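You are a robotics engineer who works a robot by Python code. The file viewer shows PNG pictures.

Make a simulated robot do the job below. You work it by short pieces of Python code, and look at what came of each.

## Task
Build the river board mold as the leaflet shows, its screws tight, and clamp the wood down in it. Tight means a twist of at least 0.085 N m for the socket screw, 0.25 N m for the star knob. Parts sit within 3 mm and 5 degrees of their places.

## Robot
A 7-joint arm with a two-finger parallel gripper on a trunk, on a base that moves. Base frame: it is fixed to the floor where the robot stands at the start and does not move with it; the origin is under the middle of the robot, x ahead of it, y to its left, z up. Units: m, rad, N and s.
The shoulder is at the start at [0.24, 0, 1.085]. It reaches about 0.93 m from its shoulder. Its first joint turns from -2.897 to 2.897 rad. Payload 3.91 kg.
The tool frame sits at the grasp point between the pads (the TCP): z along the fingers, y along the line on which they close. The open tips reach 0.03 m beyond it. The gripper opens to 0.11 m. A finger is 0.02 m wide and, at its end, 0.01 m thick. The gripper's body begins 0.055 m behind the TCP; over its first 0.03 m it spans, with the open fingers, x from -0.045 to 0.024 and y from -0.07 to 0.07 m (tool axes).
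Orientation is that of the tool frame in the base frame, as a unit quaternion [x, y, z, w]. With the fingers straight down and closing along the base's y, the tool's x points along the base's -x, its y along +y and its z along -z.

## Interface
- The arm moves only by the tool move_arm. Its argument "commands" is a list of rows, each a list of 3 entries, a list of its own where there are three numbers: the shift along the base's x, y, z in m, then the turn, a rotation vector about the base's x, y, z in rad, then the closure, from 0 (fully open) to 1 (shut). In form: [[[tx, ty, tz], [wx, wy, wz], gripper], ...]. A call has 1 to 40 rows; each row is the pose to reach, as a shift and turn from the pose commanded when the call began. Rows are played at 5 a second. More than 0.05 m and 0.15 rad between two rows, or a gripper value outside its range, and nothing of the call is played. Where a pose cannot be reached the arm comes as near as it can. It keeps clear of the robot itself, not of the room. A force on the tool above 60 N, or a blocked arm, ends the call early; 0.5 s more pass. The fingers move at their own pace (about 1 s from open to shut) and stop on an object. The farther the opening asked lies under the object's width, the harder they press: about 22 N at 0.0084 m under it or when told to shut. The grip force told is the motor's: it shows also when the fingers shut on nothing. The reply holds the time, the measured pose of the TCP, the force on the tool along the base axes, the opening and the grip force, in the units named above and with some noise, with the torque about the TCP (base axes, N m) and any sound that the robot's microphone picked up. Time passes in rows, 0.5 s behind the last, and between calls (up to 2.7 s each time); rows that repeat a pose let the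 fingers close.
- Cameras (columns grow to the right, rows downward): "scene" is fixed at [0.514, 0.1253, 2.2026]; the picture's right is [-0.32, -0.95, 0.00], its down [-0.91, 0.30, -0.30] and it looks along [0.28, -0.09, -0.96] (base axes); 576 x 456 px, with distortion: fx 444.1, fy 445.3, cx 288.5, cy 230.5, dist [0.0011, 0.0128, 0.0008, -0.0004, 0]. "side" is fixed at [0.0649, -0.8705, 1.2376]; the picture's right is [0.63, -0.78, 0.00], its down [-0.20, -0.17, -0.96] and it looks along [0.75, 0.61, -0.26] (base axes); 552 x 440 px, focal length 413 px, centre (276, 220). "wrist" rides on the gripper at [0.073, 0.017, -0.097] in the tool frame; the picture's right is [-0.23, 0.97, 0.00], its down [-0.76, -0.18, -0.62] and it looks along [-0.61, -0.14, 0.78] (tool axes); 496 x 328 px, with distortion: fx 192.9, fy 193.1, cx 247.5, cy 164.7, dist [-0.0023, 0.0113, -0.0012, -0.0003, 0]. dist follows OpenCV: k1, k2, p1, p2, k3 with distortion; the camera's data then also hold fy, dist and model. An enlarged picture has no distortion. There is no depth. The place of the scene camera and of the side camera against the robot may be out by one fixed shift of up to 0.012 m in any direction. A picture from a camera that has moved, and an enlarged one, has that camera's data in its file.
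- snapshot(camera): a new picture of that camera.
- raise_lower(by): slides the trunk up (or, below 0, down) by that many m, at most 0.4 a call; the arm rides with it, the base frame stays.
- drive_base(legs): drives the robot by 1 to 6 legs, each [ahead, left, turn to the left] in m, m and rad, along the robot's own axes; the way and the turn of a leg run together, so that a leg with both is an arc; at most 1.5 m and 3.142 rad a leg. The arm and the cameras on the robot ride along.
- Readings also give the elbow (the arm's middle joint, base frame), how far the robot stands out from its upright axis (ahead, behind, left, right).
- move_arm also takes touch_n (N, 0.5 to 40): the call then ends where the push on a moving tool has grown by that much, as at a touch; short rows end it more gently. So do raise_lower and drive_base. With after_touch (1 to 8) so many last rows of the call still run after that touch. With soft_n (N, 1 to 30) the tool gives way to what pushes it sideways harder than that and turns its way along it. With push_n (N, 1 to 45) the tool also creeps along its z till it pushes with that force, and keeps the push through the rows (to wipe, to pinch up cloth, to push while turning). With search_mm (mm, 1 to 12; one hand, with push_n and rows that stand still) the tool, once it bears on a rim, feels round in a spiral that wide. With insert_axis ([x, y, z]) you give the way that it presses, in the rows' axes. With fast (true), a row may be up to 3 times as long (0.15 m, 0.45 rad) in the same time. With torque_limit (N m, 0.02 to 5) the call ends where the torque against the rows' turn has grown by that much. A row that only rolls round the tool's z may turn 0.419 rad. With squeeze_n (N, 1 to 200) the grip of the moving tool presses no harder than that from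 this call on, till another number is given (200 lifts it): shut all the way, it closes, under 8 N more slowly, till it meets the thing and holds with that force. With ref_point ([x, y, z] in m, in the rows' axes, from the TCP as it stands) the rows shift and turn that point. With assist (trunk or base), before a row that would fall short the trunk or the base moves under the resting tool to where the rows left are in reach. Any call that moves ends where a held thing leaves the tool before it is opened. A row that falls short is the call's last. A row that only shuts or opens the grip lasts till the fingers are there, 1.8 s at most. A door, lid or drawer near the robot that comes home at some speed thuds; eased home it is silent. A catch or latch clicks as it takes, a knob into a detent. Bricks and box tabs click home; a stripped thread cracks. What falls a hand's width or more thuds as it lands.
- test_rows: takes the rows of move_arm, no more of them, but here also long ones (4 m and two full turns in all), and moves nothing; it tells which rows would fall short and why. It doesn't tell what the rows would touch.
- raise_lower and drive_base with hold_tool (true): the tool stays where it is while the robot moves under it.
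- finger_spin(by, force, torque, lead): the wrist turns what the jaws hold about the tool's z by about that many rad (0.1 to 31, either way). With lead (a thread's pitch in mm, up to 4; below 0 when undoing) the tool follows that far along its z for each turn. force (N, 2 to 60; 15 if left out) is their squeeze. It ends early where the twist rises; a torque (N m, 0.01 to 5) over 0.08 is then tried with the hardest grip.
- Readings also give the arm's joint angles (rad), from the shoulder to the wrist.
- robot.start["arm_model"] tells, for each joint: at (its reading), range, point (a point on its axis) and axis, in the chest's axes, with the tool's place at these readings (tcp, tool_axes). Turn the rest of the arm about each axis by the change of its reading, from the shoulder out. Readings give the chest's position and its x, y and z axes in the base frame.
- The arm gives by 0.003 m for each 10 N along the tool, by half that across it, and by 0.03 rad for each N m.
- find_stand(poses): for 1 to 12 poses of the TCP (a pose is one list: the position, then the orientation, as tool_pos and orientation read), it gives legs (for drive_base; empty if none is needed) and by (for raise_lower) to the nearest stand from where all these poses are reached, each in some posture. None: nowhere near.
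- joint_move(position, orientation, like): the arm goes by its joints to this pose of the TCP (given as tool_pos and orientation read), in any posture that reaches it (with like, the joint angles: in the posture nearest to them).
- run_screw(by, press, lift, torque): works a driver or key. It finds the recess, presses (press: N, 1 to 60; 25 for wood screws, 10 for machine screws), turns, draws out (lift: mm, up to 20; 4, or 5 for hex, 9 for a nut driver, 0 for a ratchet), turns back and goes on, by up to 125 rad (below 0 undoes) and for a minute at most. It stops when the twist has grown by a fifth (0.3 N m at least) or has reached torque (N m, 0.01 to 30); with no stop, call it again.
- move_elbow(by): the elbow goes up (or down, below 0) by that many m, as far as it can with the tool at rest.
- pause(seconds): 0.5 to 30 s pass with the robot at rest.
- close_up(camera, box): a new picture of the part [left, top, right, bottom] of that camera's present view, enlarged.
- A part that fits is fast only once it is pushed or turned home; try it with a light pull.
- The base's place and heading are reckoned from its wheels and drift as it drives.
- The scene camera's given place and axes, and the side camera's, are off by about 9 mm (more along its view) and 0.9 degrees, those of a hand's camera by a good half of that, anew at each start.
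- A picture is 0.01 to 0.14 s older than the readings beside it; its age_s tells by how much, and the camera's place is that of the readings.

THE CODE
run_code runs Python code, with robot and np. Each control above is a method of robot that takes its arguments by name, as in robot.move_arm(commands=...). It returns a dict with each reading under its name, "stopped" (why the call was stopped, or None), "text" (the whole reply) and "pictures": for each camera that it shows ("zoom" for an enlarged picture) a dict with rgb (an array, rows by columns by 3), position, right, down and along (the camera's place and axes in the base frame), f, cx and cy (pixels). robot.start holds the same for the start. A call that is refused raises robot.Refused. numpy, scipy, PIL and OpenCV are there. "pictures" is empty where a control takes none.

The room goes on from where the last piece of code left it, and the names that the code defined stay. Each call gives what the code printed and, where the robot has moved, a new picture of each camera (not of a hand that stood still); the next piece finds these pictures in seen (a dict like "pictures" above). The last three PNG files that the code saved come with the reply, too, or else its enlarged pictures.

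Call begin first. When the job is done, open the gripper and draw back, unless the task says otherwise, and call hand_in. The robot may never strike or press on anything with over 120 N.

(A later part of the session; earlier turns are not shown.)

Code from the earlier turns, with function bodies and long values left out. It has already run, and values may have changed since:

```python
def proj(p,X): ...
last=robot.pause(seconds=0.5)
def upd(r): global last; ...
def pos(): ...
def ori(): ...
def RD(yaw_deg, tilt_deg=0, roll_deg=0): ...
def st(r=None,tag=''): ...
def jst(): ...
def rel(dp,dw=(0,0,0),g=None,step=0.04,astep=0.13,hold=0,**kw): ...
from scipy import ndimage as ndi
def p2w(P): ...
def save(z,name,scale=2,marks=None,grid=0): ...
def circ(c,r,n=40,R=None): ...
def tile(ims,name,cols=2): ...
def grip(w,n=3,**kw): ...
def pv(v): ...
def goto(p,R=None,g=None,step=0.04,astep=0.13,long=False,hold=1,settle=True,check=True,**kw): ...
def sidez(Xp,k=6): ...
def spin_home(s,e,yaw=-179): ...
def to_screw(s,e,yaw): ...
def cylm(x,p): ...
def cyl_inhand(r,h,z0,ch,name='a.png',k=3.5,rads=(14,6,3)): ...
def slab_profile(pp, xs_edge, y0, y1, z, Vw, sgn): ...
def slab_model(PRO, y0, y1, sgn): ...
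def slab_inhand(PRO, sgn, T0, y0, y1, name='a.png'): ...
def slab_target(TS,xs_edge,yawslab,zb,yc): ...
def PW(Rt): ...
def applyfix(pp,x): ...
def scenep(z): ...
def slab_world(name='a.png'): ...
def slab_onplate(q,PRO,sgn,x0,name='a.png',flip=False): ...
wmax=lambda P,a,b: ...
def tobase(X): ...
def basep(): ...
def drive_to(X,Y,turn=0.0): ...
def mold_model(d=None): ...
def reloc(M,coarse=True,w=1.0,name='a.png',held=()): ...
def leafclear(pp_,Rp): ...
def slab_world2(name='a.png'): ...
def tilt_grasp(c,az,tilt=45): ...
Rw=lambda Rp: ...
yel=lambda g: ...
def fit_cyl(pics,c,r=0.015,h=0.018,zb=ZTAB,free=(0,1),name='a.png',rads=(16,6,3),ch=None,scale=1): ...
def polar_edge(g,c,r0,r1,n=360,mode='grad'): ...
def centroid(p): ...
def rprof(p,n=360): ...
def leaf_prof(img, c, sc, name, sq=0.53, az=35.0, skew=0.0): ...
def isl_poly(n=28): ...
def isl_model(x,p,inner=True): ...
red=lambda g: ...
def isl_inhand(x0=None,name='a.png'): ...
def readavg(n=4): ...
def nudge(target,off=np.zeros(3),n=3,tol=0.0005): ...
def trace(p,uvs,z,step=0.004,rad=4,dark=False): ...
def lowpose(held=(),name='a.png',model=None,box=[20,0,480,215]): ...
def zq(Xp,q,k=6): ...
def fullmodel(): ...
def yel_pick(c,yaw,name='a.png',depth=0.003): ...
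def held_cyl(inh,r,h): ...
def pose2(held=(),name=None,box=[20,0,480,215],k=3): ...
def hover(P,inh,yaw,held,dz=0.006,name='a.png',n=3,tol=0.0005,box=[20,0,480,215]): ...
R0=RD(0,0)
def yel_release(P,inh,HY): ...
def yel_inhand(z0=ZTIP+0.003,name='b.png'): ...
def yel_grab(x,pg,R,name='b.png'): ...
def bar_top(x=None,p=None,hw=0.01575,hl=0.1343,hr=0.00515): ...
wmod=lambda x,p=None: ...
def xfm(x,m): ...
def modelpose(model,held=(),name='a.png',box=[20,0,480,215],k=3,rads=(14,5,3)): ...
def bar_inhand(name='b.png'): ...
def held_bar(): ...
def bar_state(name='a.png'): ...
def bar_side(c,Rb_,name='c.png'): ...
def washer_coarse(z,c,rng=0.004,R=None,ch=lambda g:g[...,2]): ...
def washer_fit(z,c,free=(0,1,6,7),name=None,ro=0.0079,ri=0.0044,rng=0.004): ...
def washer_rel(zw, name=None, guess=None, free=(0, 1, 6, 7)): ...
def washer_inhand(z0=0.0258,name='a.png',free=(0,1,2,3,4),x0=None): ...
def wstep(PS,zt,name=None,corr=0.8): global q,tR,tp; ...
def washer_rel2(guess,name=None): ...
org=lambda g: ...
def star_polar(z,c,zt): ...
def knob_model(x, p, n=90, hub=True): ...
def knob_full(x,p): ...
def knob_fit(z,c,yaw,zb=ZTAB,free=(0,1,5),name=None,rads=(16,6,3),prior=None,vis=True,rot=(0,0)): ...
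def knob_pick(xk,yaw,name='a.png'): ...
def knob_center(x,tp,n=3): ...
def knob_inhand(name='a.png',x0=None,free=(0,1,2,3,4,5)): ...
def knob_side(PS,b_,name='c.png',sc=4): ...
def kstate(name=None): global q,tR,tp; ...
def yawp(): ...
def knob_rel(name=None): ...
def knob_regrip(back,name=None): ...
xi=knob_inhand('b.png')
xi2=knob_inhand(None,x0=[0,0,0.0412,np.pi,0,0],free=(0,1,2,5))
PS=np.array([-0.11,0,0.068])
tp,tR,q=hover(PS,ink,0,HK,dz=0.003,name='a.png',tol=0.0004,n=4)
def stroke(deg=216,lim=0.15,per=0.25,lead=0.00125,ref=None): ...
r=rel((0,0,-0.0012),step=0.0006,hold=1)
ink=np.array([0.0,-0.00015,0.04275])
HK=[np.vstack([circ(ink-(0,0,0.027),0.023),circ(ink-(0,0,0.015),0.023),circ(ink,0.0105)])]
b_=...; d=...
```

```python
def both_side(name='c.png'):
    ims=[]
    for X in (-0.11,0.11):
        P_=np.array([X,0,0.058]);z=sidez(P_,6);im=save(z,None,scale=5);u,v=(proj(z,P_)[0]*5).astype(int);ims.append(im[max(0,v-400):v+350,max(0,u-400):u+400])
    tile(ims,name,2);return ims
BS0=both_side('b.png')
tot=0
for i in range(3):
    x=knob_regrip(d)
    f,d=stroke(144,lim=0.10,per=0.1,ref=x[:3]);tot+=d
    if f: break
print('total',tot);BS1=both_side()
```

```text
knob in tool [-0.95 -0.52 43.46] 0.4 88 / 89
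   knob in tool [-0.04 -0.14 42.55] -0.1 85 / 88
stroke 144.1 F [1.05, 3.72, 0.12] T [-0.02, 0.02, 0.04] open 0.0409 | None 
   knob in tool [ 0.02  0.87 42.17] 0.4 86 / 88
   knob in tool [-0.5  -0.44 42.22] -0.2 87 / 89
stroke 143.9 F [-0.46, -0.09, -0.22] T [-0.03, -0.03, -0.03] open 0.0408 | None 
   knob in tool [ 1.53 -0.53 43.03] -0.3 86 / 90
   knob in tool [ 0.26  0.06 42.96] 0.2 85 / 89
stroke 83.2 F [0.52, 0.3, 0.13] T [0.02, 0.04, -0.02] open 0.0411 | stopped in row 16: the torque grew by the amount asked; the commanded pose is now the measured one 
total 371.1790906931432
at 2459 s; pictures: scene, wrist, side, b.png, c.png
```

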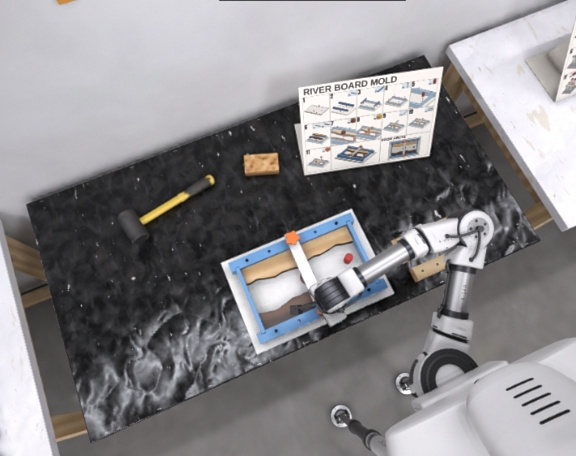

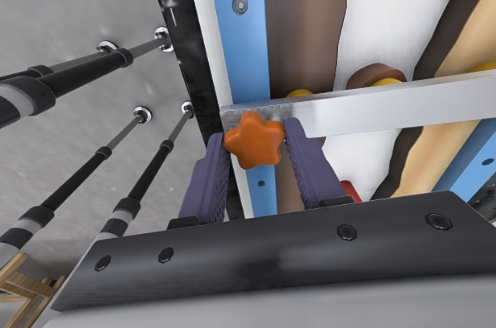

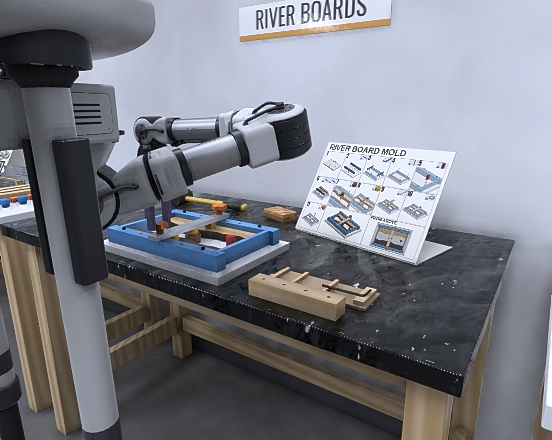

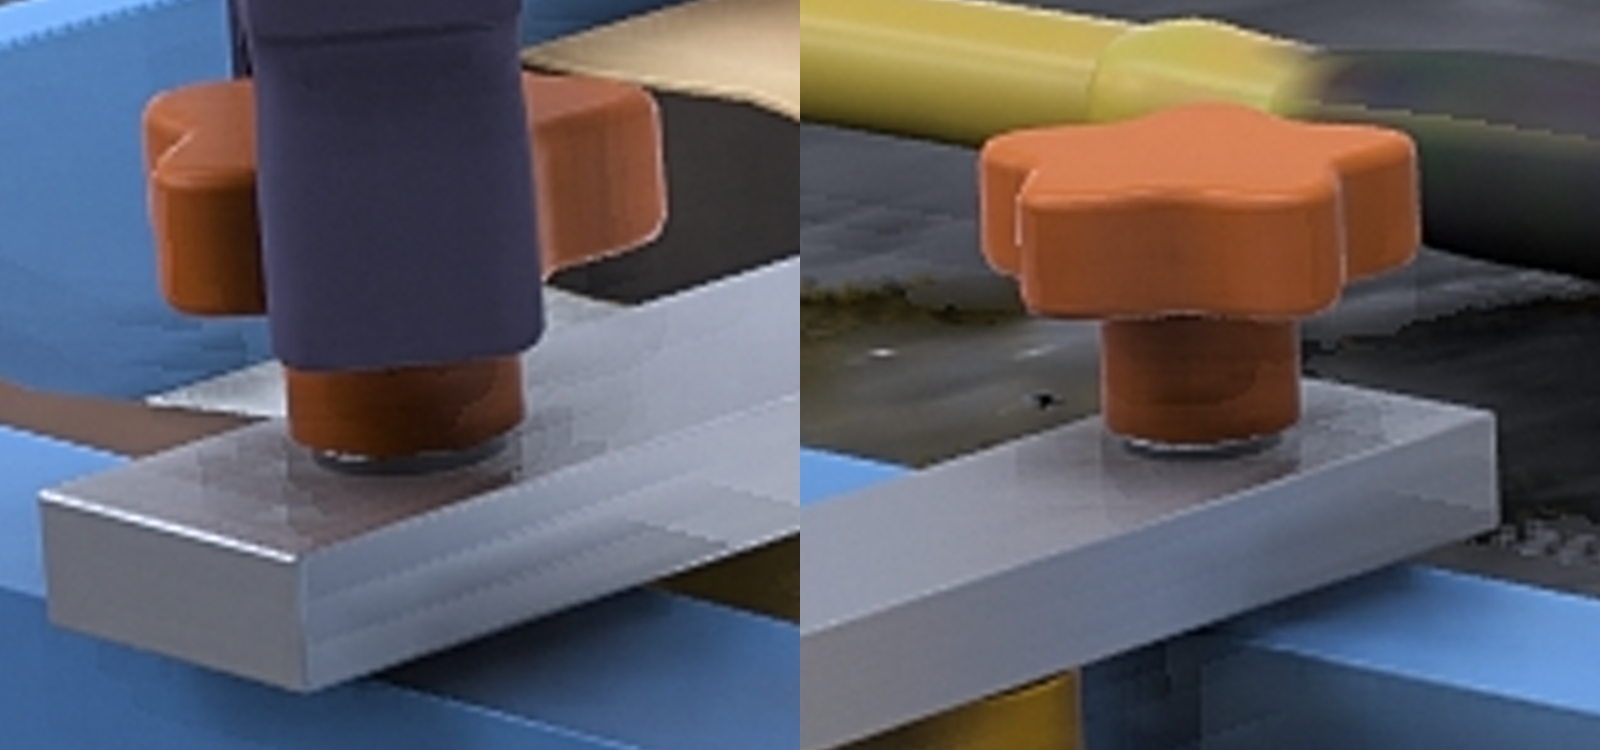

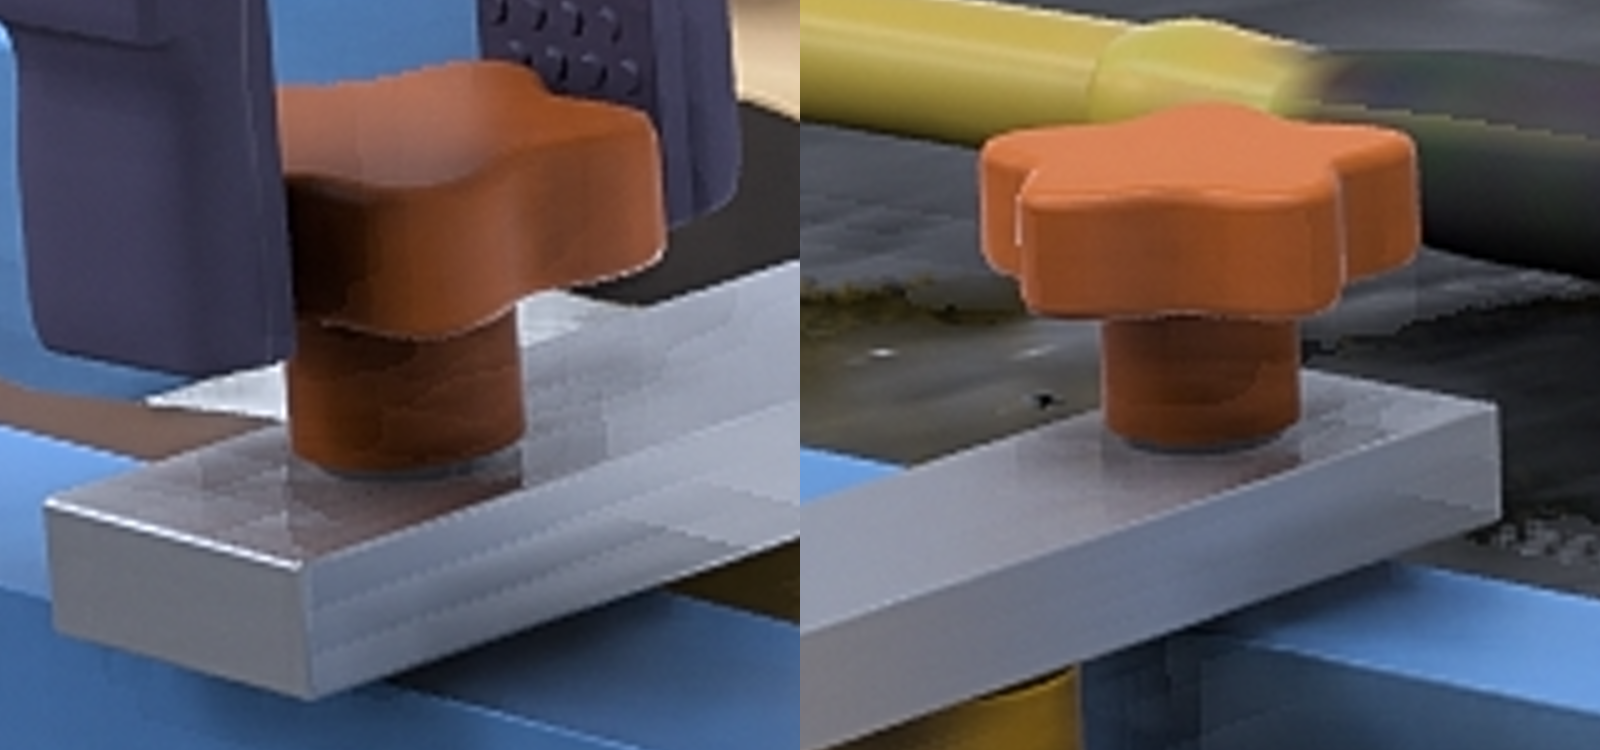

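```python
def bar_dz(BS):
    out=[]
    # vertical shift of bar edges against the resting picture, mm (up +)
    for i,(cols,rows,sc) in enumerate((((70,280),(470,590),12.6),((500,680),(370,440),10.3))):
        sh=[]
        for c in range(cols[0],cols[1]-20,20):
            a=BS0[i][rows[0]:rows[1],c:c+20].astype(float).mean((1,2));b=BS[i][rows[0]:rows[1],c:c+20].astype(float).mean((1,2))
            a=np.gradient(ndi.gaussian_filter1d(a,2));b=np.gradient(ndi.gaussian_filter1d(b,2))
            s=np.arange(-20,20.01,0.1);sh.append(s[np.argmax([(a*ndi.shift(b,-k,order=1)).sum() for k in s])])
        out.append(-np.median(sh)/sc)
    return np.round(out,2)
print(bar_dz(BS1))
save(sidez((0,0,0.04),6),'a.png',scale=3)
```

```text
[-0.56  0.83]
at 2459 s; pictures: a.png
```

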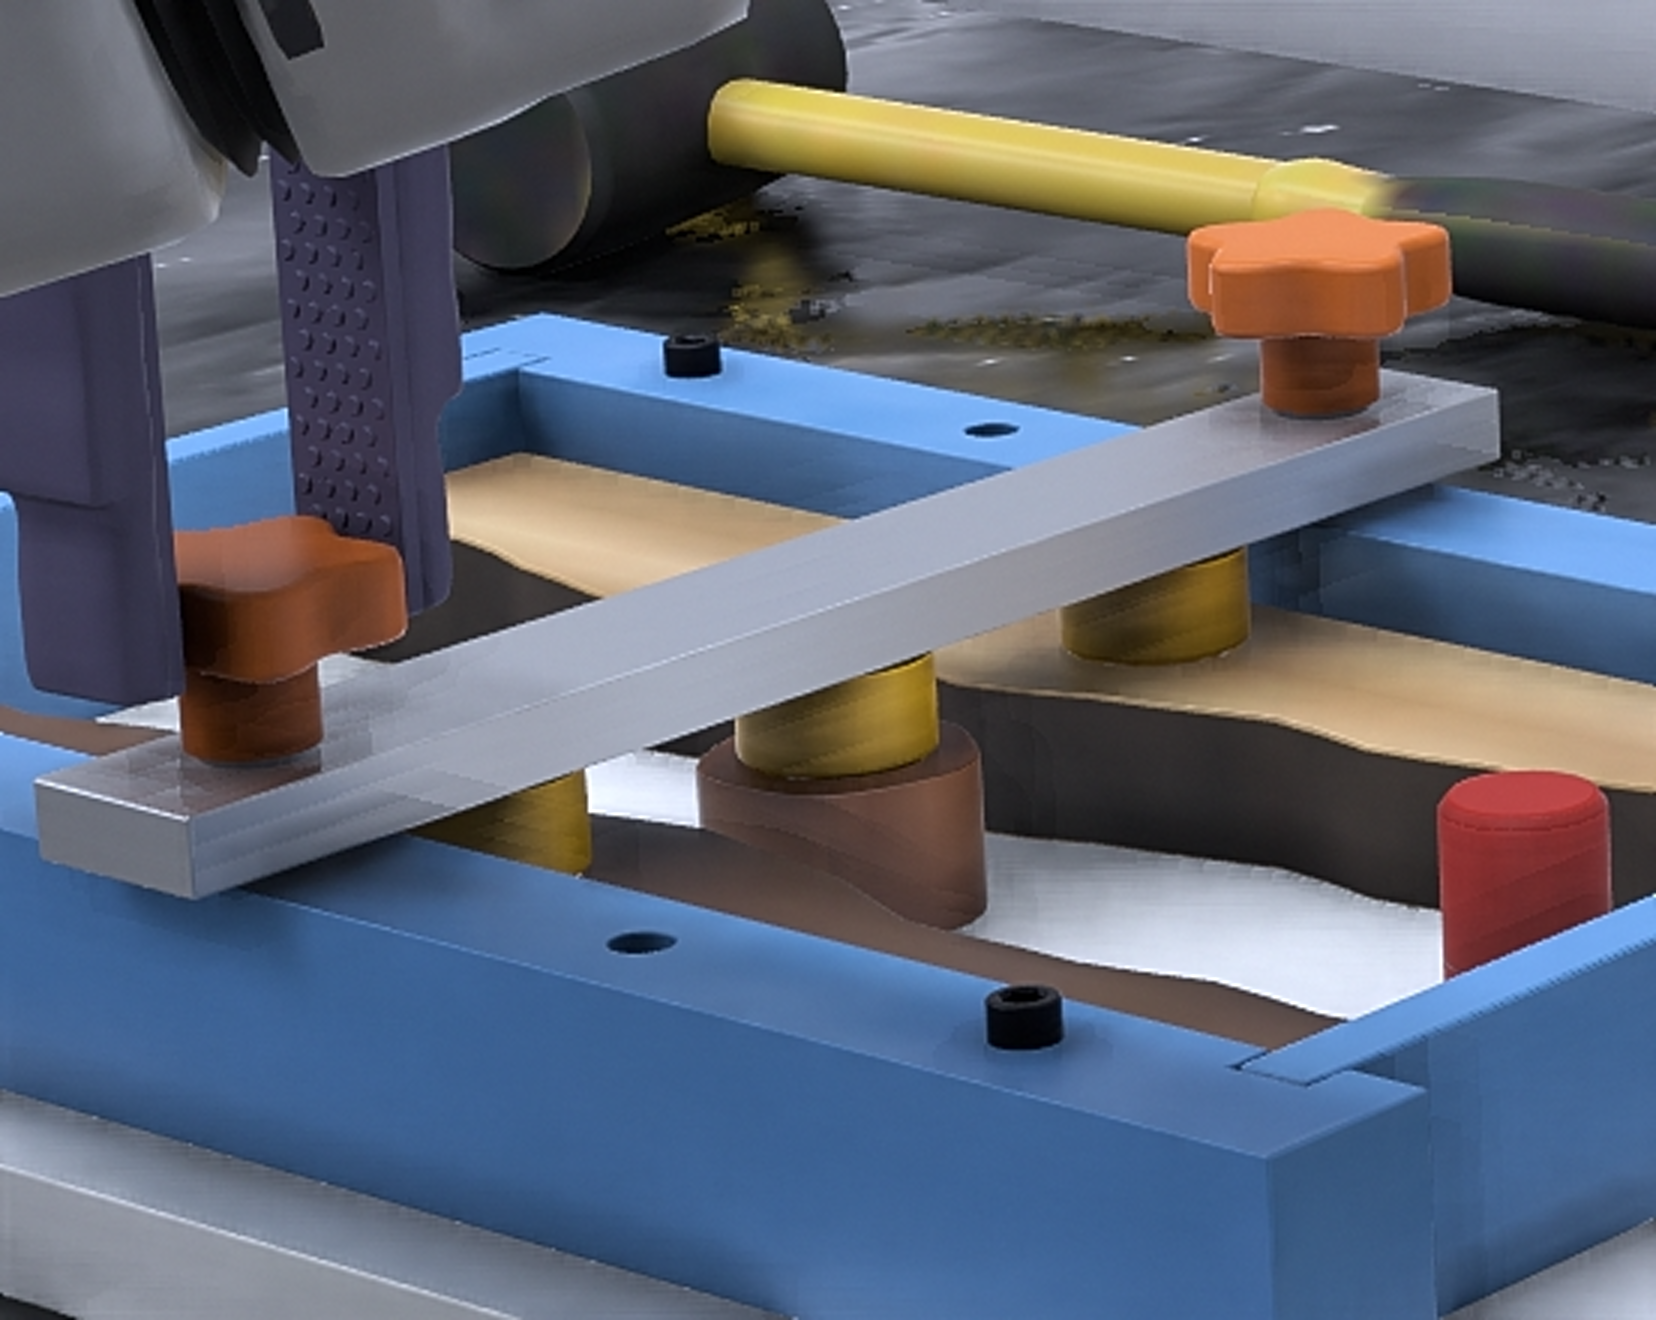

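```python
r=rel((0,0,0.00125*90/360),(0,0,np.radians(90)),astep=0.12,hold=1,ref_point=[float(a) for a in ori().apply((x[0],x[1],0))]);upd(robot.pause(seconds=0.5));st();jst()
BS=both_side(None) if 0 else both_side('b.png');print(bar_dz(BS))
YN=yawp();print('near yaw',YN)
def goto_knob(X,yaw,zhub=0.0556):
    global PS
    grip(0.058,3);rel((0,0,0.045),step=0.015,hold=1)
    PS=np.array([X,0,0.068]);R=RD(yaw,0)
    dy=(yaw-yawp()+100)%360-100
    p=np.array([X,0,zhub+0.04275])
    rel(p2w(p+(0,0,0.045))-pos(),(0,0,np.radians(dy)),step=0.03,astep=0.13,hold=1)
    goto(p2w(p+(0,0,0.035)),Rw(R))
    goto(p2w(p),Rw(R),step=0.01,touch_n=4);jst()
grip(0.058,3);rel((0,0,0.045),step=0.015,hold=1)
PS=np.array([0.11,0,0.068]);pk=PS*(1,1,0)+(0,0,0.0563+0.04275)
goto(p2w(pk+(0,0,0.045)),Rw(R0));goto(p2w(pk),Rw(R0),step=0.01,touch_n=4);jst()
x=knob_regrip(0,'a.png')
tot=0
for i in range(3):
    f,d=stroke(144,lim=0.10,per=0.1,ref=x[:3]);tot+=d
    BS=both_side();print(tot,bar_dz(BS))
    if f or bar_dz(BS)[1]<-0.2: break
    x=knob_regrip(d)
```

```text
t 2463.0 pos [0.6457, -0.0319, 0.9788] ypr [ 9.18 -0.01 -0.11] F [-0.01, -0.15, 0.03] T [-0.03, 0.01, 0.02] open 0.0411 gf 21.8 | stop: None 
q [0.709, 1.641, -1.293, 2.416, -1.314, 1.703, -1.48] elbow [0.6997, -0.3862, 1.1306] base [0.149, -0.2264, 0.085] trunk [-0.609, 0.074]
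[-0.32  0.49]
near yaw 5.253886675693714
q [0.588, 1.721, -1.463, 1.726, -1.403, 1.653, -1.97] elbow [0.7196, -0.3454, 1.1504] base [0.149, -0.2264, 0.085] trunk [-0.609, 0.074]
   knob in tool [ 1.02 -1.58 44.21] -2.3 31 / 44
   knob in tool [ 1.44 -0.13 41.96] 2.5 90 / 90
   knob in tool [ 0.6  -0.6  41.93] 0.0 88 / 88
   knob in tool [ 0.62 -0.59 42.97] -0.0 88 / 88
stroke 143.8 F [4.92, 4.13, -0.13] T [0.19, -0.07, 0.02] open 0.041 | None 
143.81336761810962 [-0.16  0.15]
   knob in tool [-0.47  0.76 43.26] -0.3 88 / 88
   knob in tool [-0.11 -0.14 42.36] 0.2 88 / 88
stroke 144.0 F [1.08, 2.76, 0.13] T [-0.04, 0.04, 0.02] open 0.0409 | None 
287.8265868120519 [-0.   -0.19]
   knob in tool [-0.74  0.36 42.87] 0.1 88 / 88
   knob in tool [ 0.59 -0.17 41.88] 0.1 88 / 88
stroke 43.9 F [0.3, 0.18, 0.04] T [-0.01, 0.01, -0.06] open 0.0408 | stopped in row 9: the torque grew by the amount asked; the commanded pose is now the measured one 
331.7582220827404 [-0.   -0.29]
at 2506 s; pictures: scene, wrist, side, b.png, a.png, c.png
```

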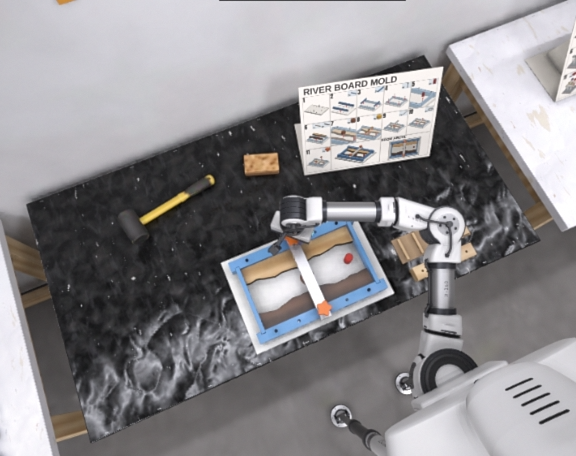

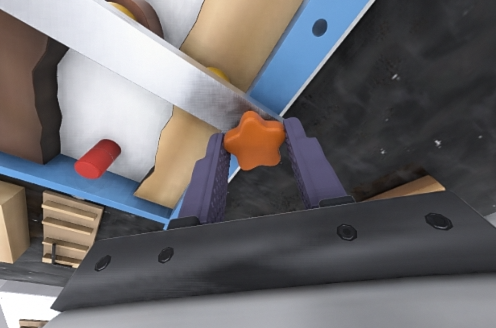

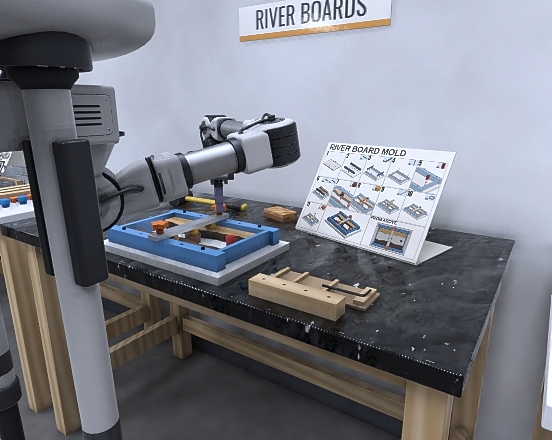

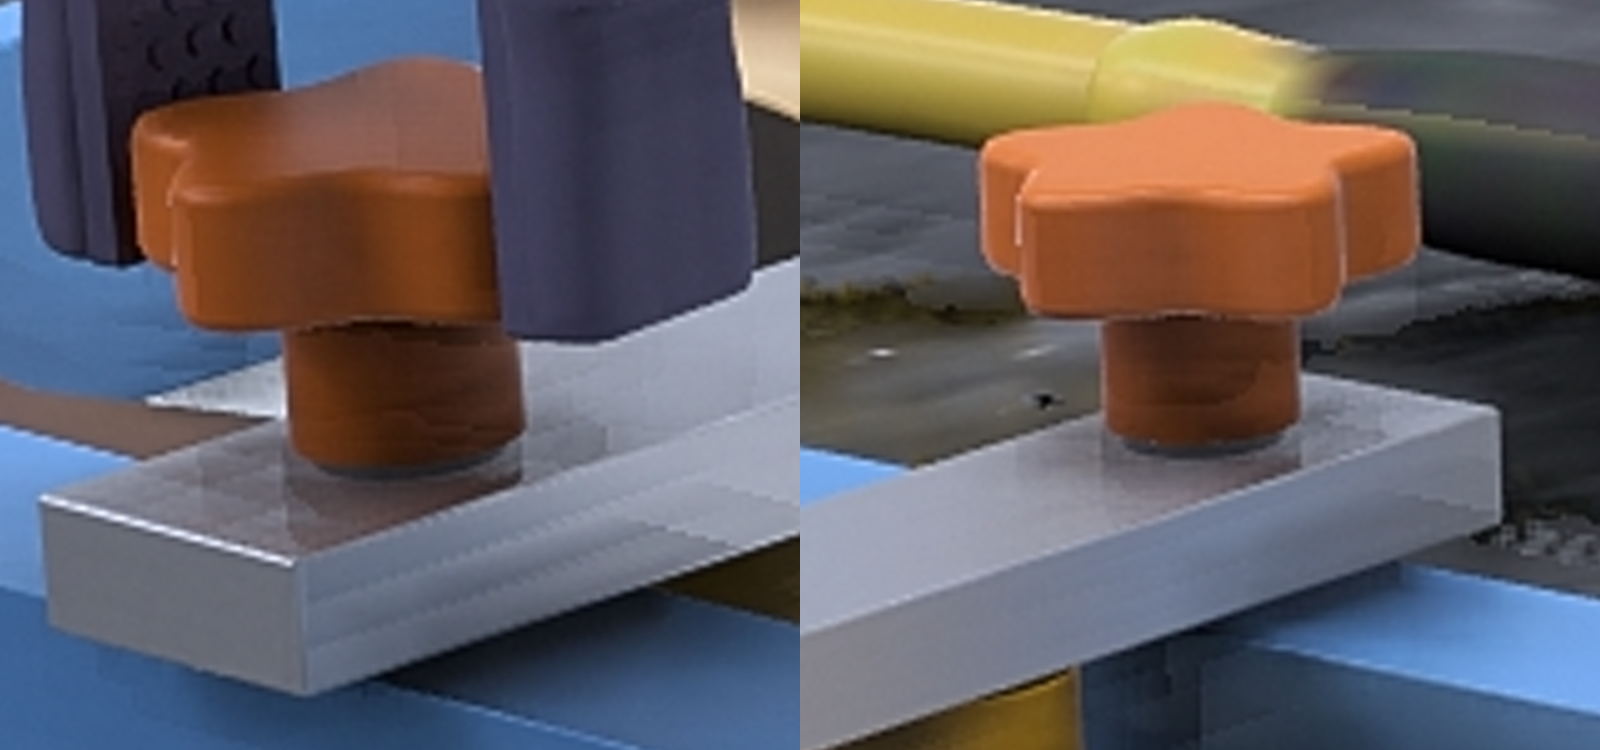

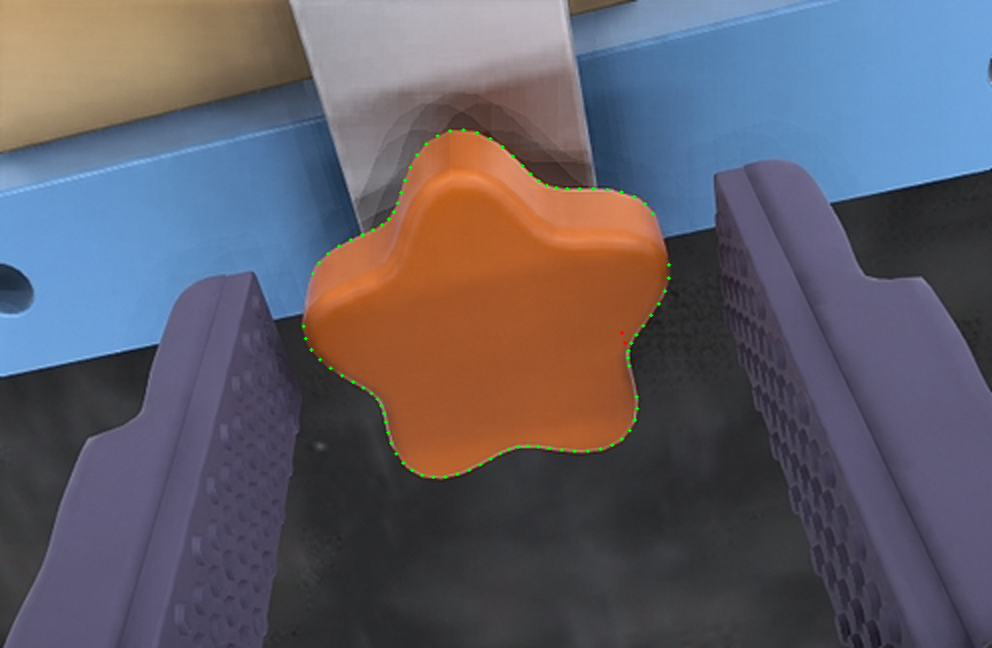

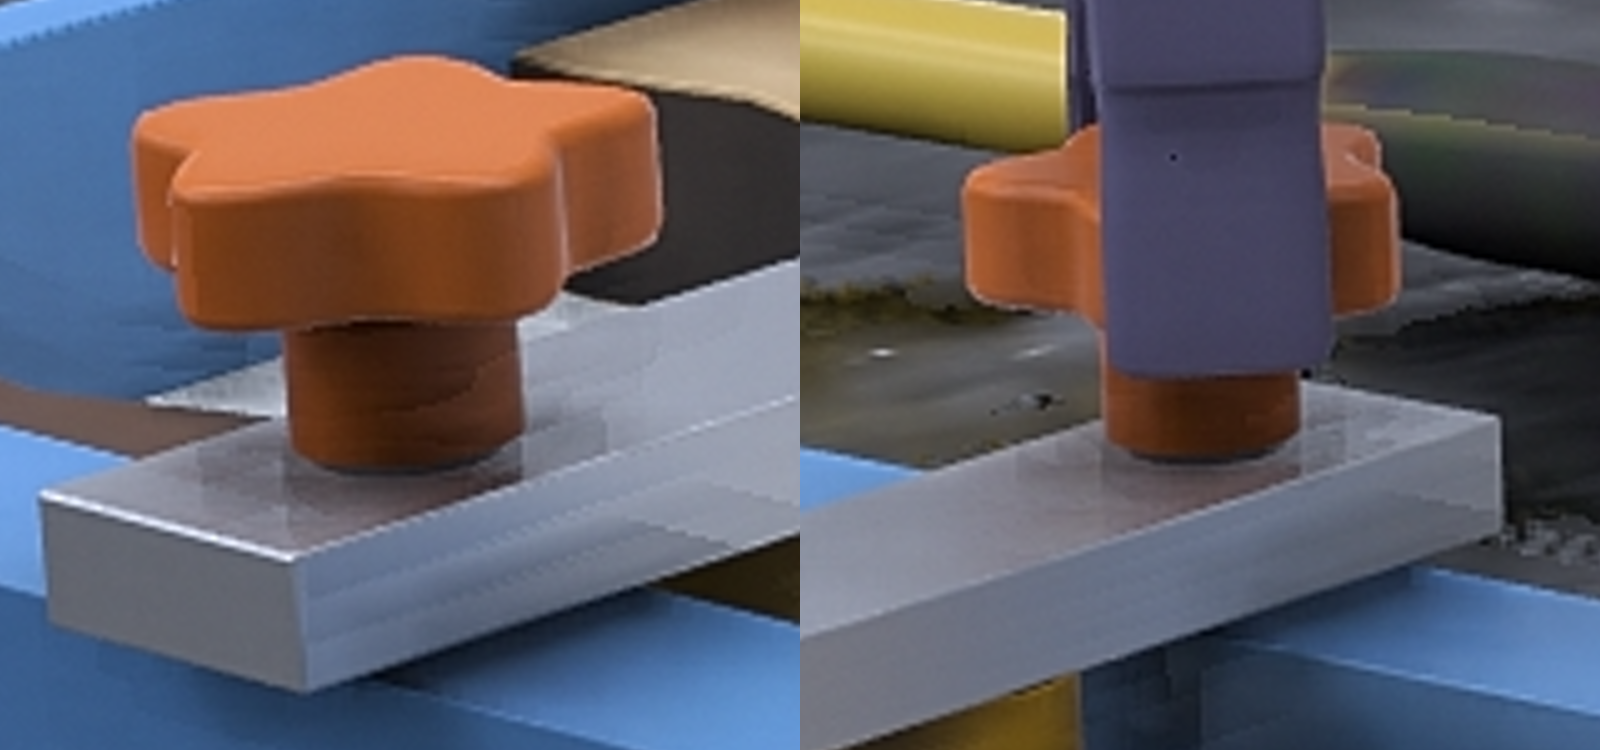

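```python
YF=yawp();print('far yaw',YF)
def to_knob(X,yaw,zhub=0.0552):
    global PS
    grip(0.058,3);rel((0,0,0.045),step=0.015,hold=1)
    PS=np.array([X,0,0.068]);pk=np.array([X,0,zhub+0.04275]);R=RD(yaw,0)
    goto(p2w(pk+(0,0,0.045)),Rw(R));goto(p2w(pk),Rw(R),step=0.01,touch_n=4);jst()
to_knob(-0.11,YN)
x=knob_regrip(0)
f,d=stroke(170,lim=0.18,per=0.06,ref=x[:3]);YN=yawp()
BS=both_side();print(d,bar_dz(BS));print(knob_inhand(None,free=(0,1,2,5)))
```

```text
far yaw -44.416271331350025
q [0.735, 1.728, -1.316, 2.414, -1.276, 1.616, -1.508] elbow [0.693, -0.3903, 1.1572] base [0.149, -0.2264, 0.085] trunk [-0.607, 0.075]
   knob in tool [-0.39 -0.99 43.97] -0.1 84 / 88
   knob in tool [-0.01  0.32 42.97] 0.1 87 / 88
stroke 139.1 F [-0.14, 0.08, 0.07] T [0.0, -0.05, -0.05] open 0.0407 | stopped in row 17: the torque grew by the amount asked; the commanded pose is now the measured one 
139.12037500740237 [-0.32 -0.09]
fit n 72 inl 71 med 0.2 t mm [ 0.09 -0.11 42.64] rot deg [180.     0.    -0.18] extra [] sd [0.19 0.08 0.3  5.62]
[ 0.0001 -0.0001  0.0426  3.1416  0.     -0.0032]
at 2529 s; pictures: scene, wrist, side, c.png
```

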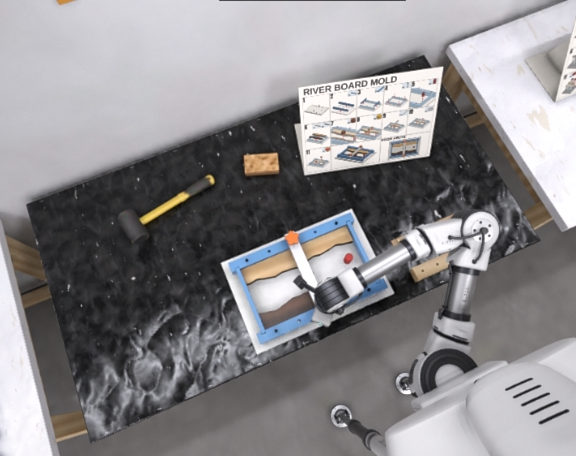

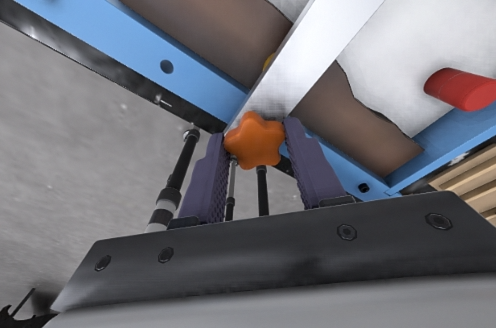

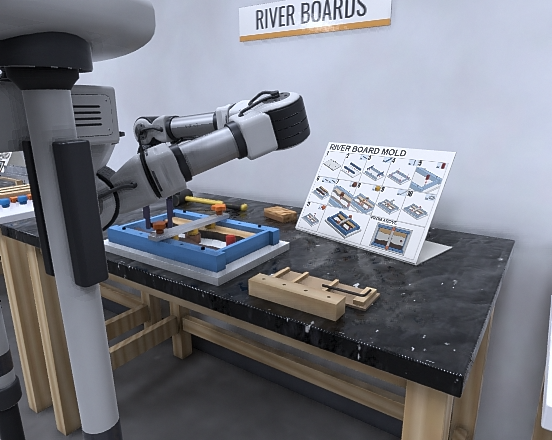

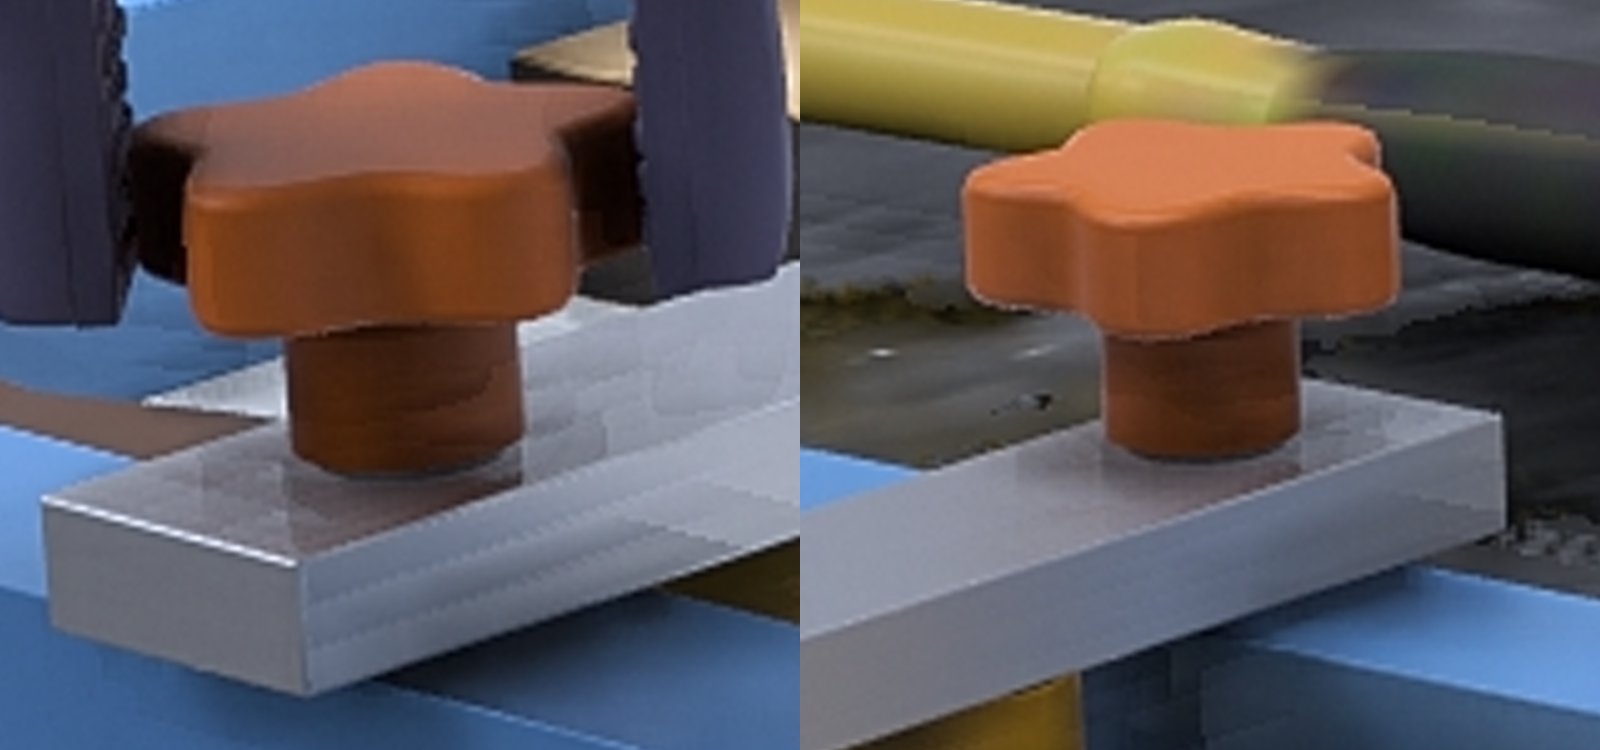

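```python
to_knob(0.11,YF+72 if YF+72<30 else YF)
x=knob_regrip(0)
f,d=stroke(200,lim=0.27,per=0.06,ref=x[:3]);YF=yawp()
BS=both_side();print(d,bar_dz(BS));print(knob_inhand(None,free=(0,1,2,5)));print(last['text'][-200:])
```

```text
q [0.59, 1.682, -1.426, 1.747, -1.44, 1.688, -2.431] elbow [0.7229, -0.3451, 1.1342] base [0.149, -0.2264, 0.085] trunk [-0.607, 0.076]
   knob in tool [-0.47 -0.95 43.27] -10.3 27 / 35
   knob in tool [ 0.61 -2.49 42.09] 10.7 87 / 87
   knob in tool [-0.14 -0.85 43.15] -0.0 88 / 88
   knob in tool [-0.1  -0.83 43.06] -0.1 88 / 88
stroke 57.8 F [-0.23, 0.38, 0.04] T [-0.03, 0.03, -0.05] open 0.0408 | stopped in row 19: the torque grew by the amount asked; the commanded pose is now the measured one 
57.81167415754919 [-0.16 -0.24]
fit n 73 inl 72 med 0.26 t mm [-0.02 -0.13 42.93] rot deg [180.     0.    -0.25] extra [] sd [0.19 0.08 0.31 5.92]
[-0.     -0.0001  0.0429  3.1416  0.     -0.0044]
robot x, y, heading: [0.149, -0.2264, 0.085]
stands out: [0.78, 0.34, 0.34, 0.34]
chest position: [0.2898, -0.2122, 1.0908]
chest axes: [[0.9962, 0.0873, 0.0], [-0.0873, 0.9962, 0.0], [0.0, 0.0, 1.0]]
at 2554 s; pictures: scene, wrist, side, c.png
```

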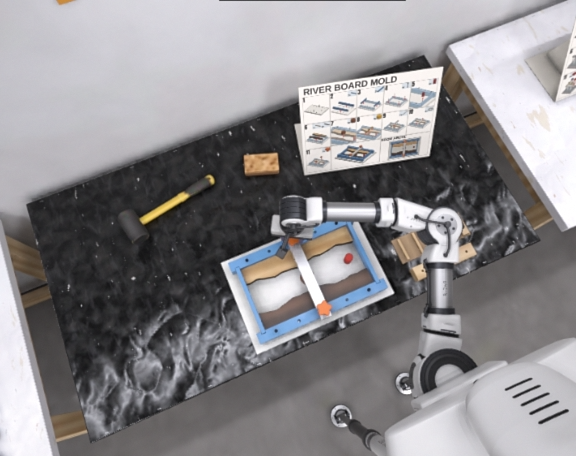

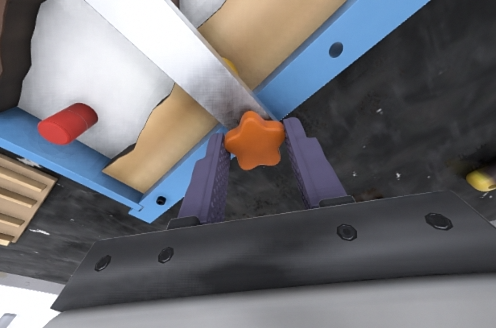

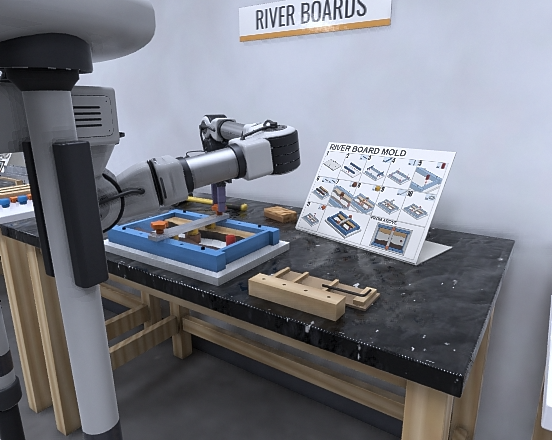

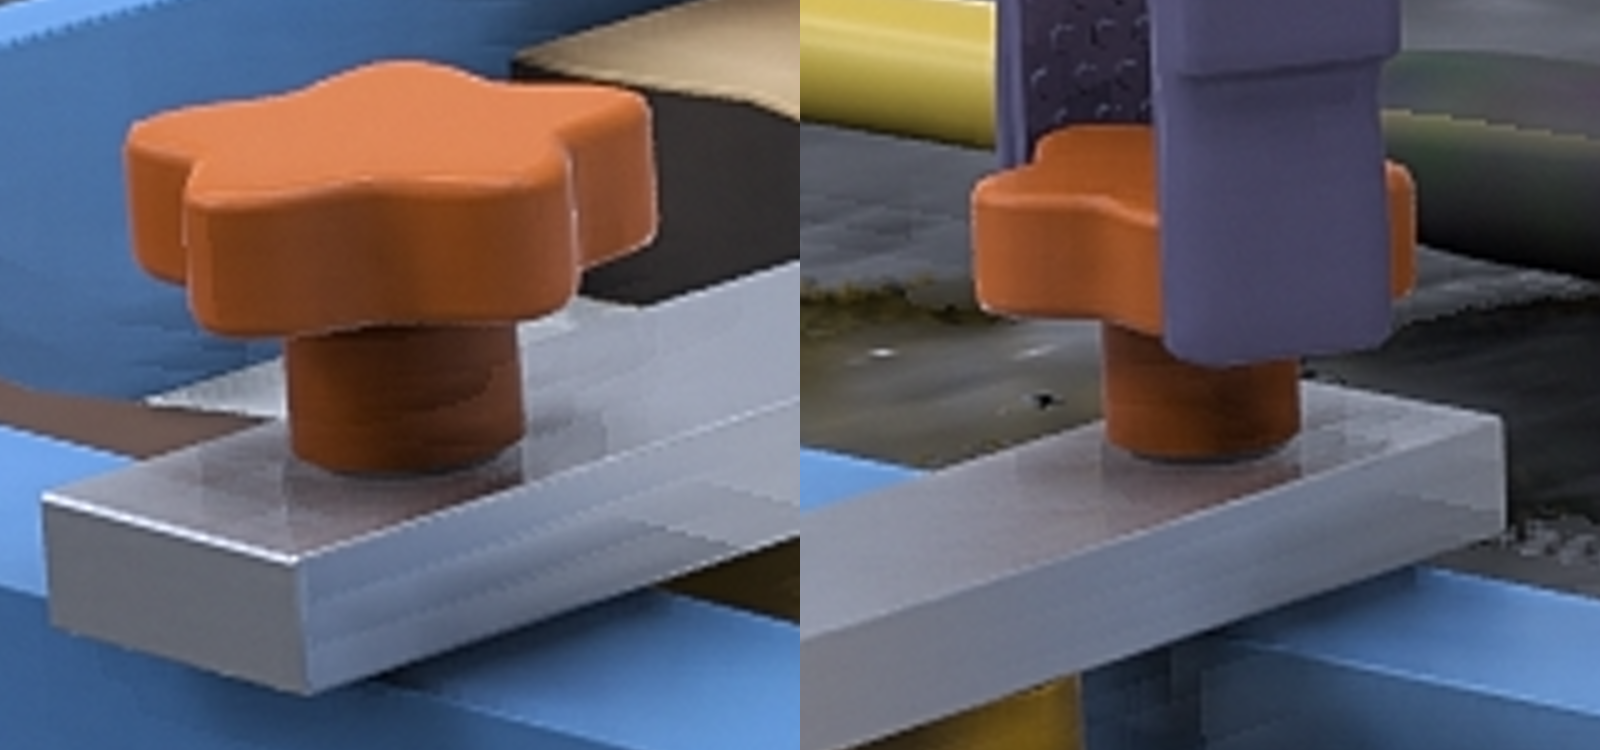

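```python
def wrapyaw(y,lo=-45):
    while y<lo: y+=72
    while y>lo+72: y-=72
    return y
to_knob(-0.11,wrapyaw(YN))
x=knob_regrip(0)
f,d=stroke(150,lim=0.33,per=0.05,ref=x[:3]);YN=yawp()
BS=both_side();print(d,bar_dz(BS));print(knob_inhand(None,free=(0,1,2,5)))
# release, regrip and test
x=knob_regrip(0);y0=yawp()-np.degrees(x[5])
f,d=stroke(25,lim=0.29,per=0.02,ref=x[:3]);grip(0.054,3);x=knob_rel();YN=yawp();print('knob turned by',y0-(YN-np.degrees(x[5])))
```

```text
q [0.716, 1.705, -1.306, 2.41, -1.276, 1.649, -1.578] elbow [0.6981, -0.3871, 1.1494] base [0.149, -0.2264, 0.085] trunk [-0.605, 0.077]
   knob in tool [-1.83 -2.57 43.75] 0.2 88 / 89
   knob in tool [-0.38 -0.39 42.79] -0.5 88 / 89
stroke 1.8 F [-0.04, -0.58, -0.11] T [0.0, -0.02, -0.02] open 0.0412 | stopped in row 3: the torque grew by the amount asked; the commanded pose is now the measured one 
1.8477388583828827 [-0.32 -0.19]
fit n 74 inl 64 med 0.37 t mm [-0.29 -0.09 42.49] rot deg [180.     0.    -0.43] extra [] sd [0.2  0.1  0.33 6.3 ]
[-0.0003 -0.0001  0.0425  3.1416  0.     -0.0075]
   knob in tool [-0.45 -0.11 42.88] -0.4 88 / 88
stroke 0.3 F [0.13, 0.13, -0.35] T [0.02, 0.03, -0.09] open 0.0409 | stopped in row 3: the torque grew by the amount asked; the commanded pose is now the measured one 
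knob turned by 0.14710051457262097
at 2573 s; pictures: scene, wrist, side, c.png
```

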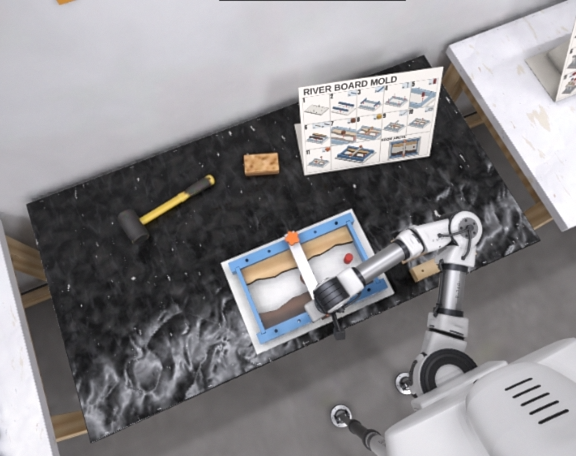

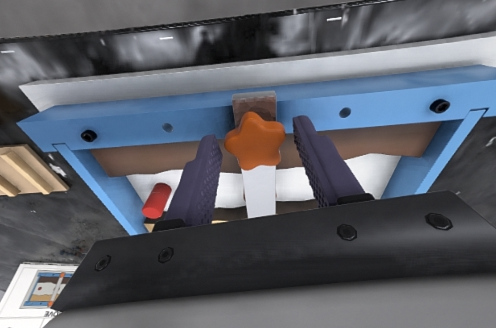

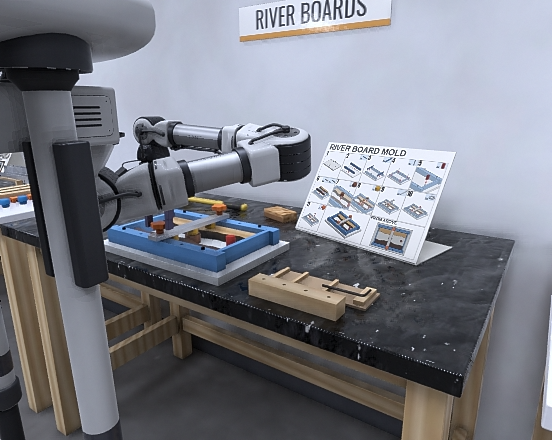

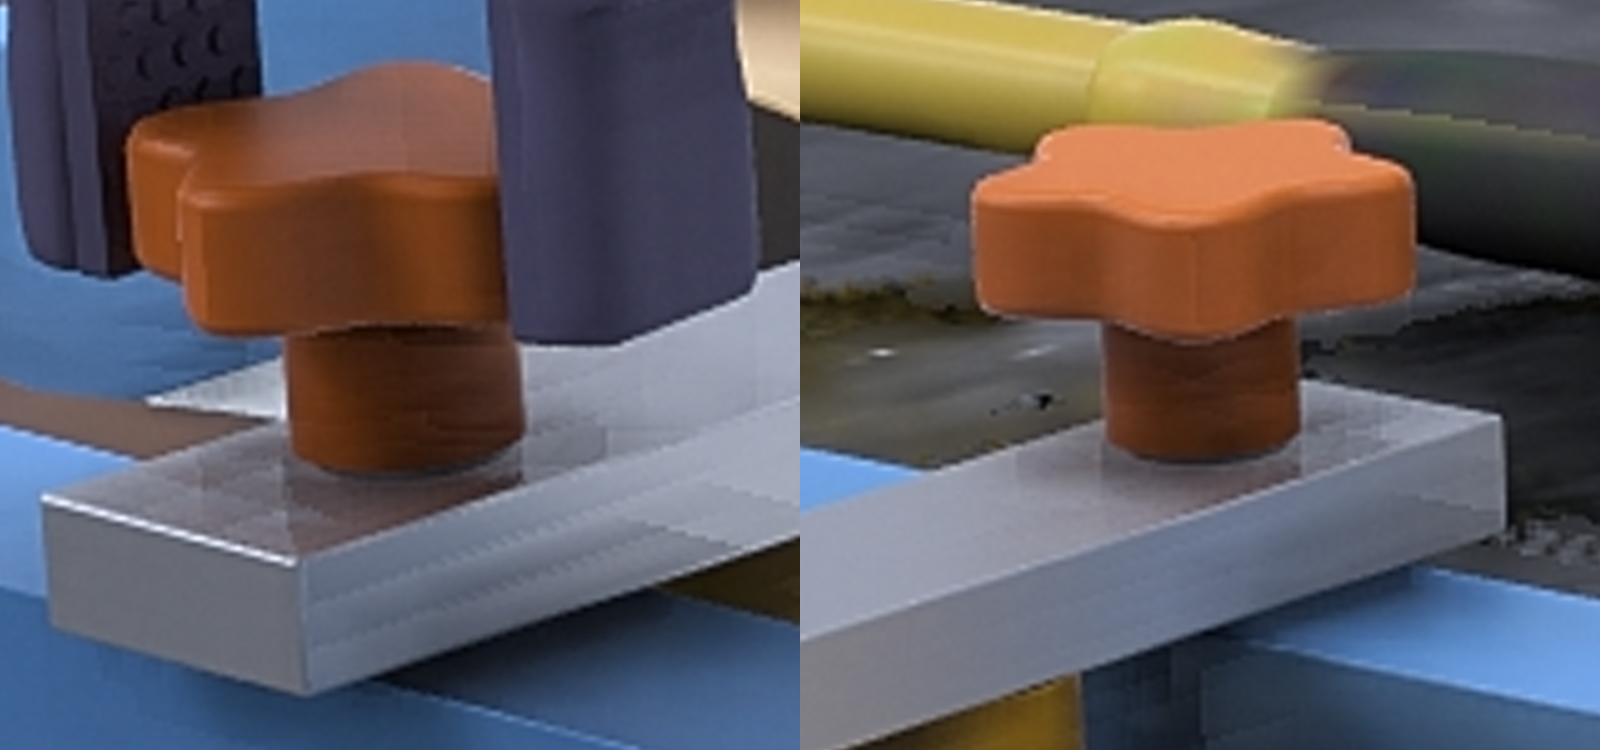

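```python
def ktest(lim,per=0.02,deg=25):
    x=knob_regrip(0);y0=yawp()-np.degrees(x[5])
    f,d=stroke(deg,lim=lim,per=per,ref=x[:3]);grip(0.054,3);x=knob_rel();y=yawp()-np.degrees(x[5]);print('limit',lim,'fired',f,'knob turned by',round((y0-y+36)%72-36,2));return y
to_knob(0.11,wrapyaw(YF))
YF=ktest(0.33,0.04,70)
YF=ktest(0.33,0.02,30)
YF=ktest(0.29,0.01,15)
BS=both_side();print(bar_dz(BS))
```

```text
q [0.593, 1.737, -1.47, 1.735, -1.389, 1.642, -1.433] elbow [0.7141, -0.3439, 1.1531] base [0.149, -0.2264, 0.085] trunk [-0.605, 0.077]
   knob in tool [-0.95 -1.04 44.64] -0.3 88 / 88
   knob in tool [ 0.01 -1.19 42.72] -0.3 88 / 88
   knob in tool [ 0.13  0.25 42.71] 0.3 88 / 88
stroke 25.4 F [0.11, 0.45, -0.43] T [-0.02, -0.06, 0.06] open 0.0409 | stopped in row 13: the torque grew by the amount asked; the commanded pose is now the measured one 
limit 0.33 fired True knob turned by 25.36
   knob in tool [ 0.08 -0.19 42.79] 0.2 88 / 88
stroke 0.9 F [-0.27, 0.12, -0.05] T [-0.03, 0.0, -0.09] open 0.0411 | stopped in row 3: the torque grew by the amount asked; the commanded pose is now the measured one 
limit 0.33 fired True knob turned by 0.94
   knob in tool [ 0.16 -0.18 42.78] 0.3 88 / 88
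stroke 0.5 F [-0.19, -0.27, -0.19] T [0.0, -0.01, -0.01] open 0.0408 | stopped in row 3: the torque grew by the amount asked; the commanded pose is now the measured one 
limit 0.29 fired True knob turned by 0.44
[-0.16 -0.24]
at 2602 s; pictures: scene, wrist, side, c.png
```

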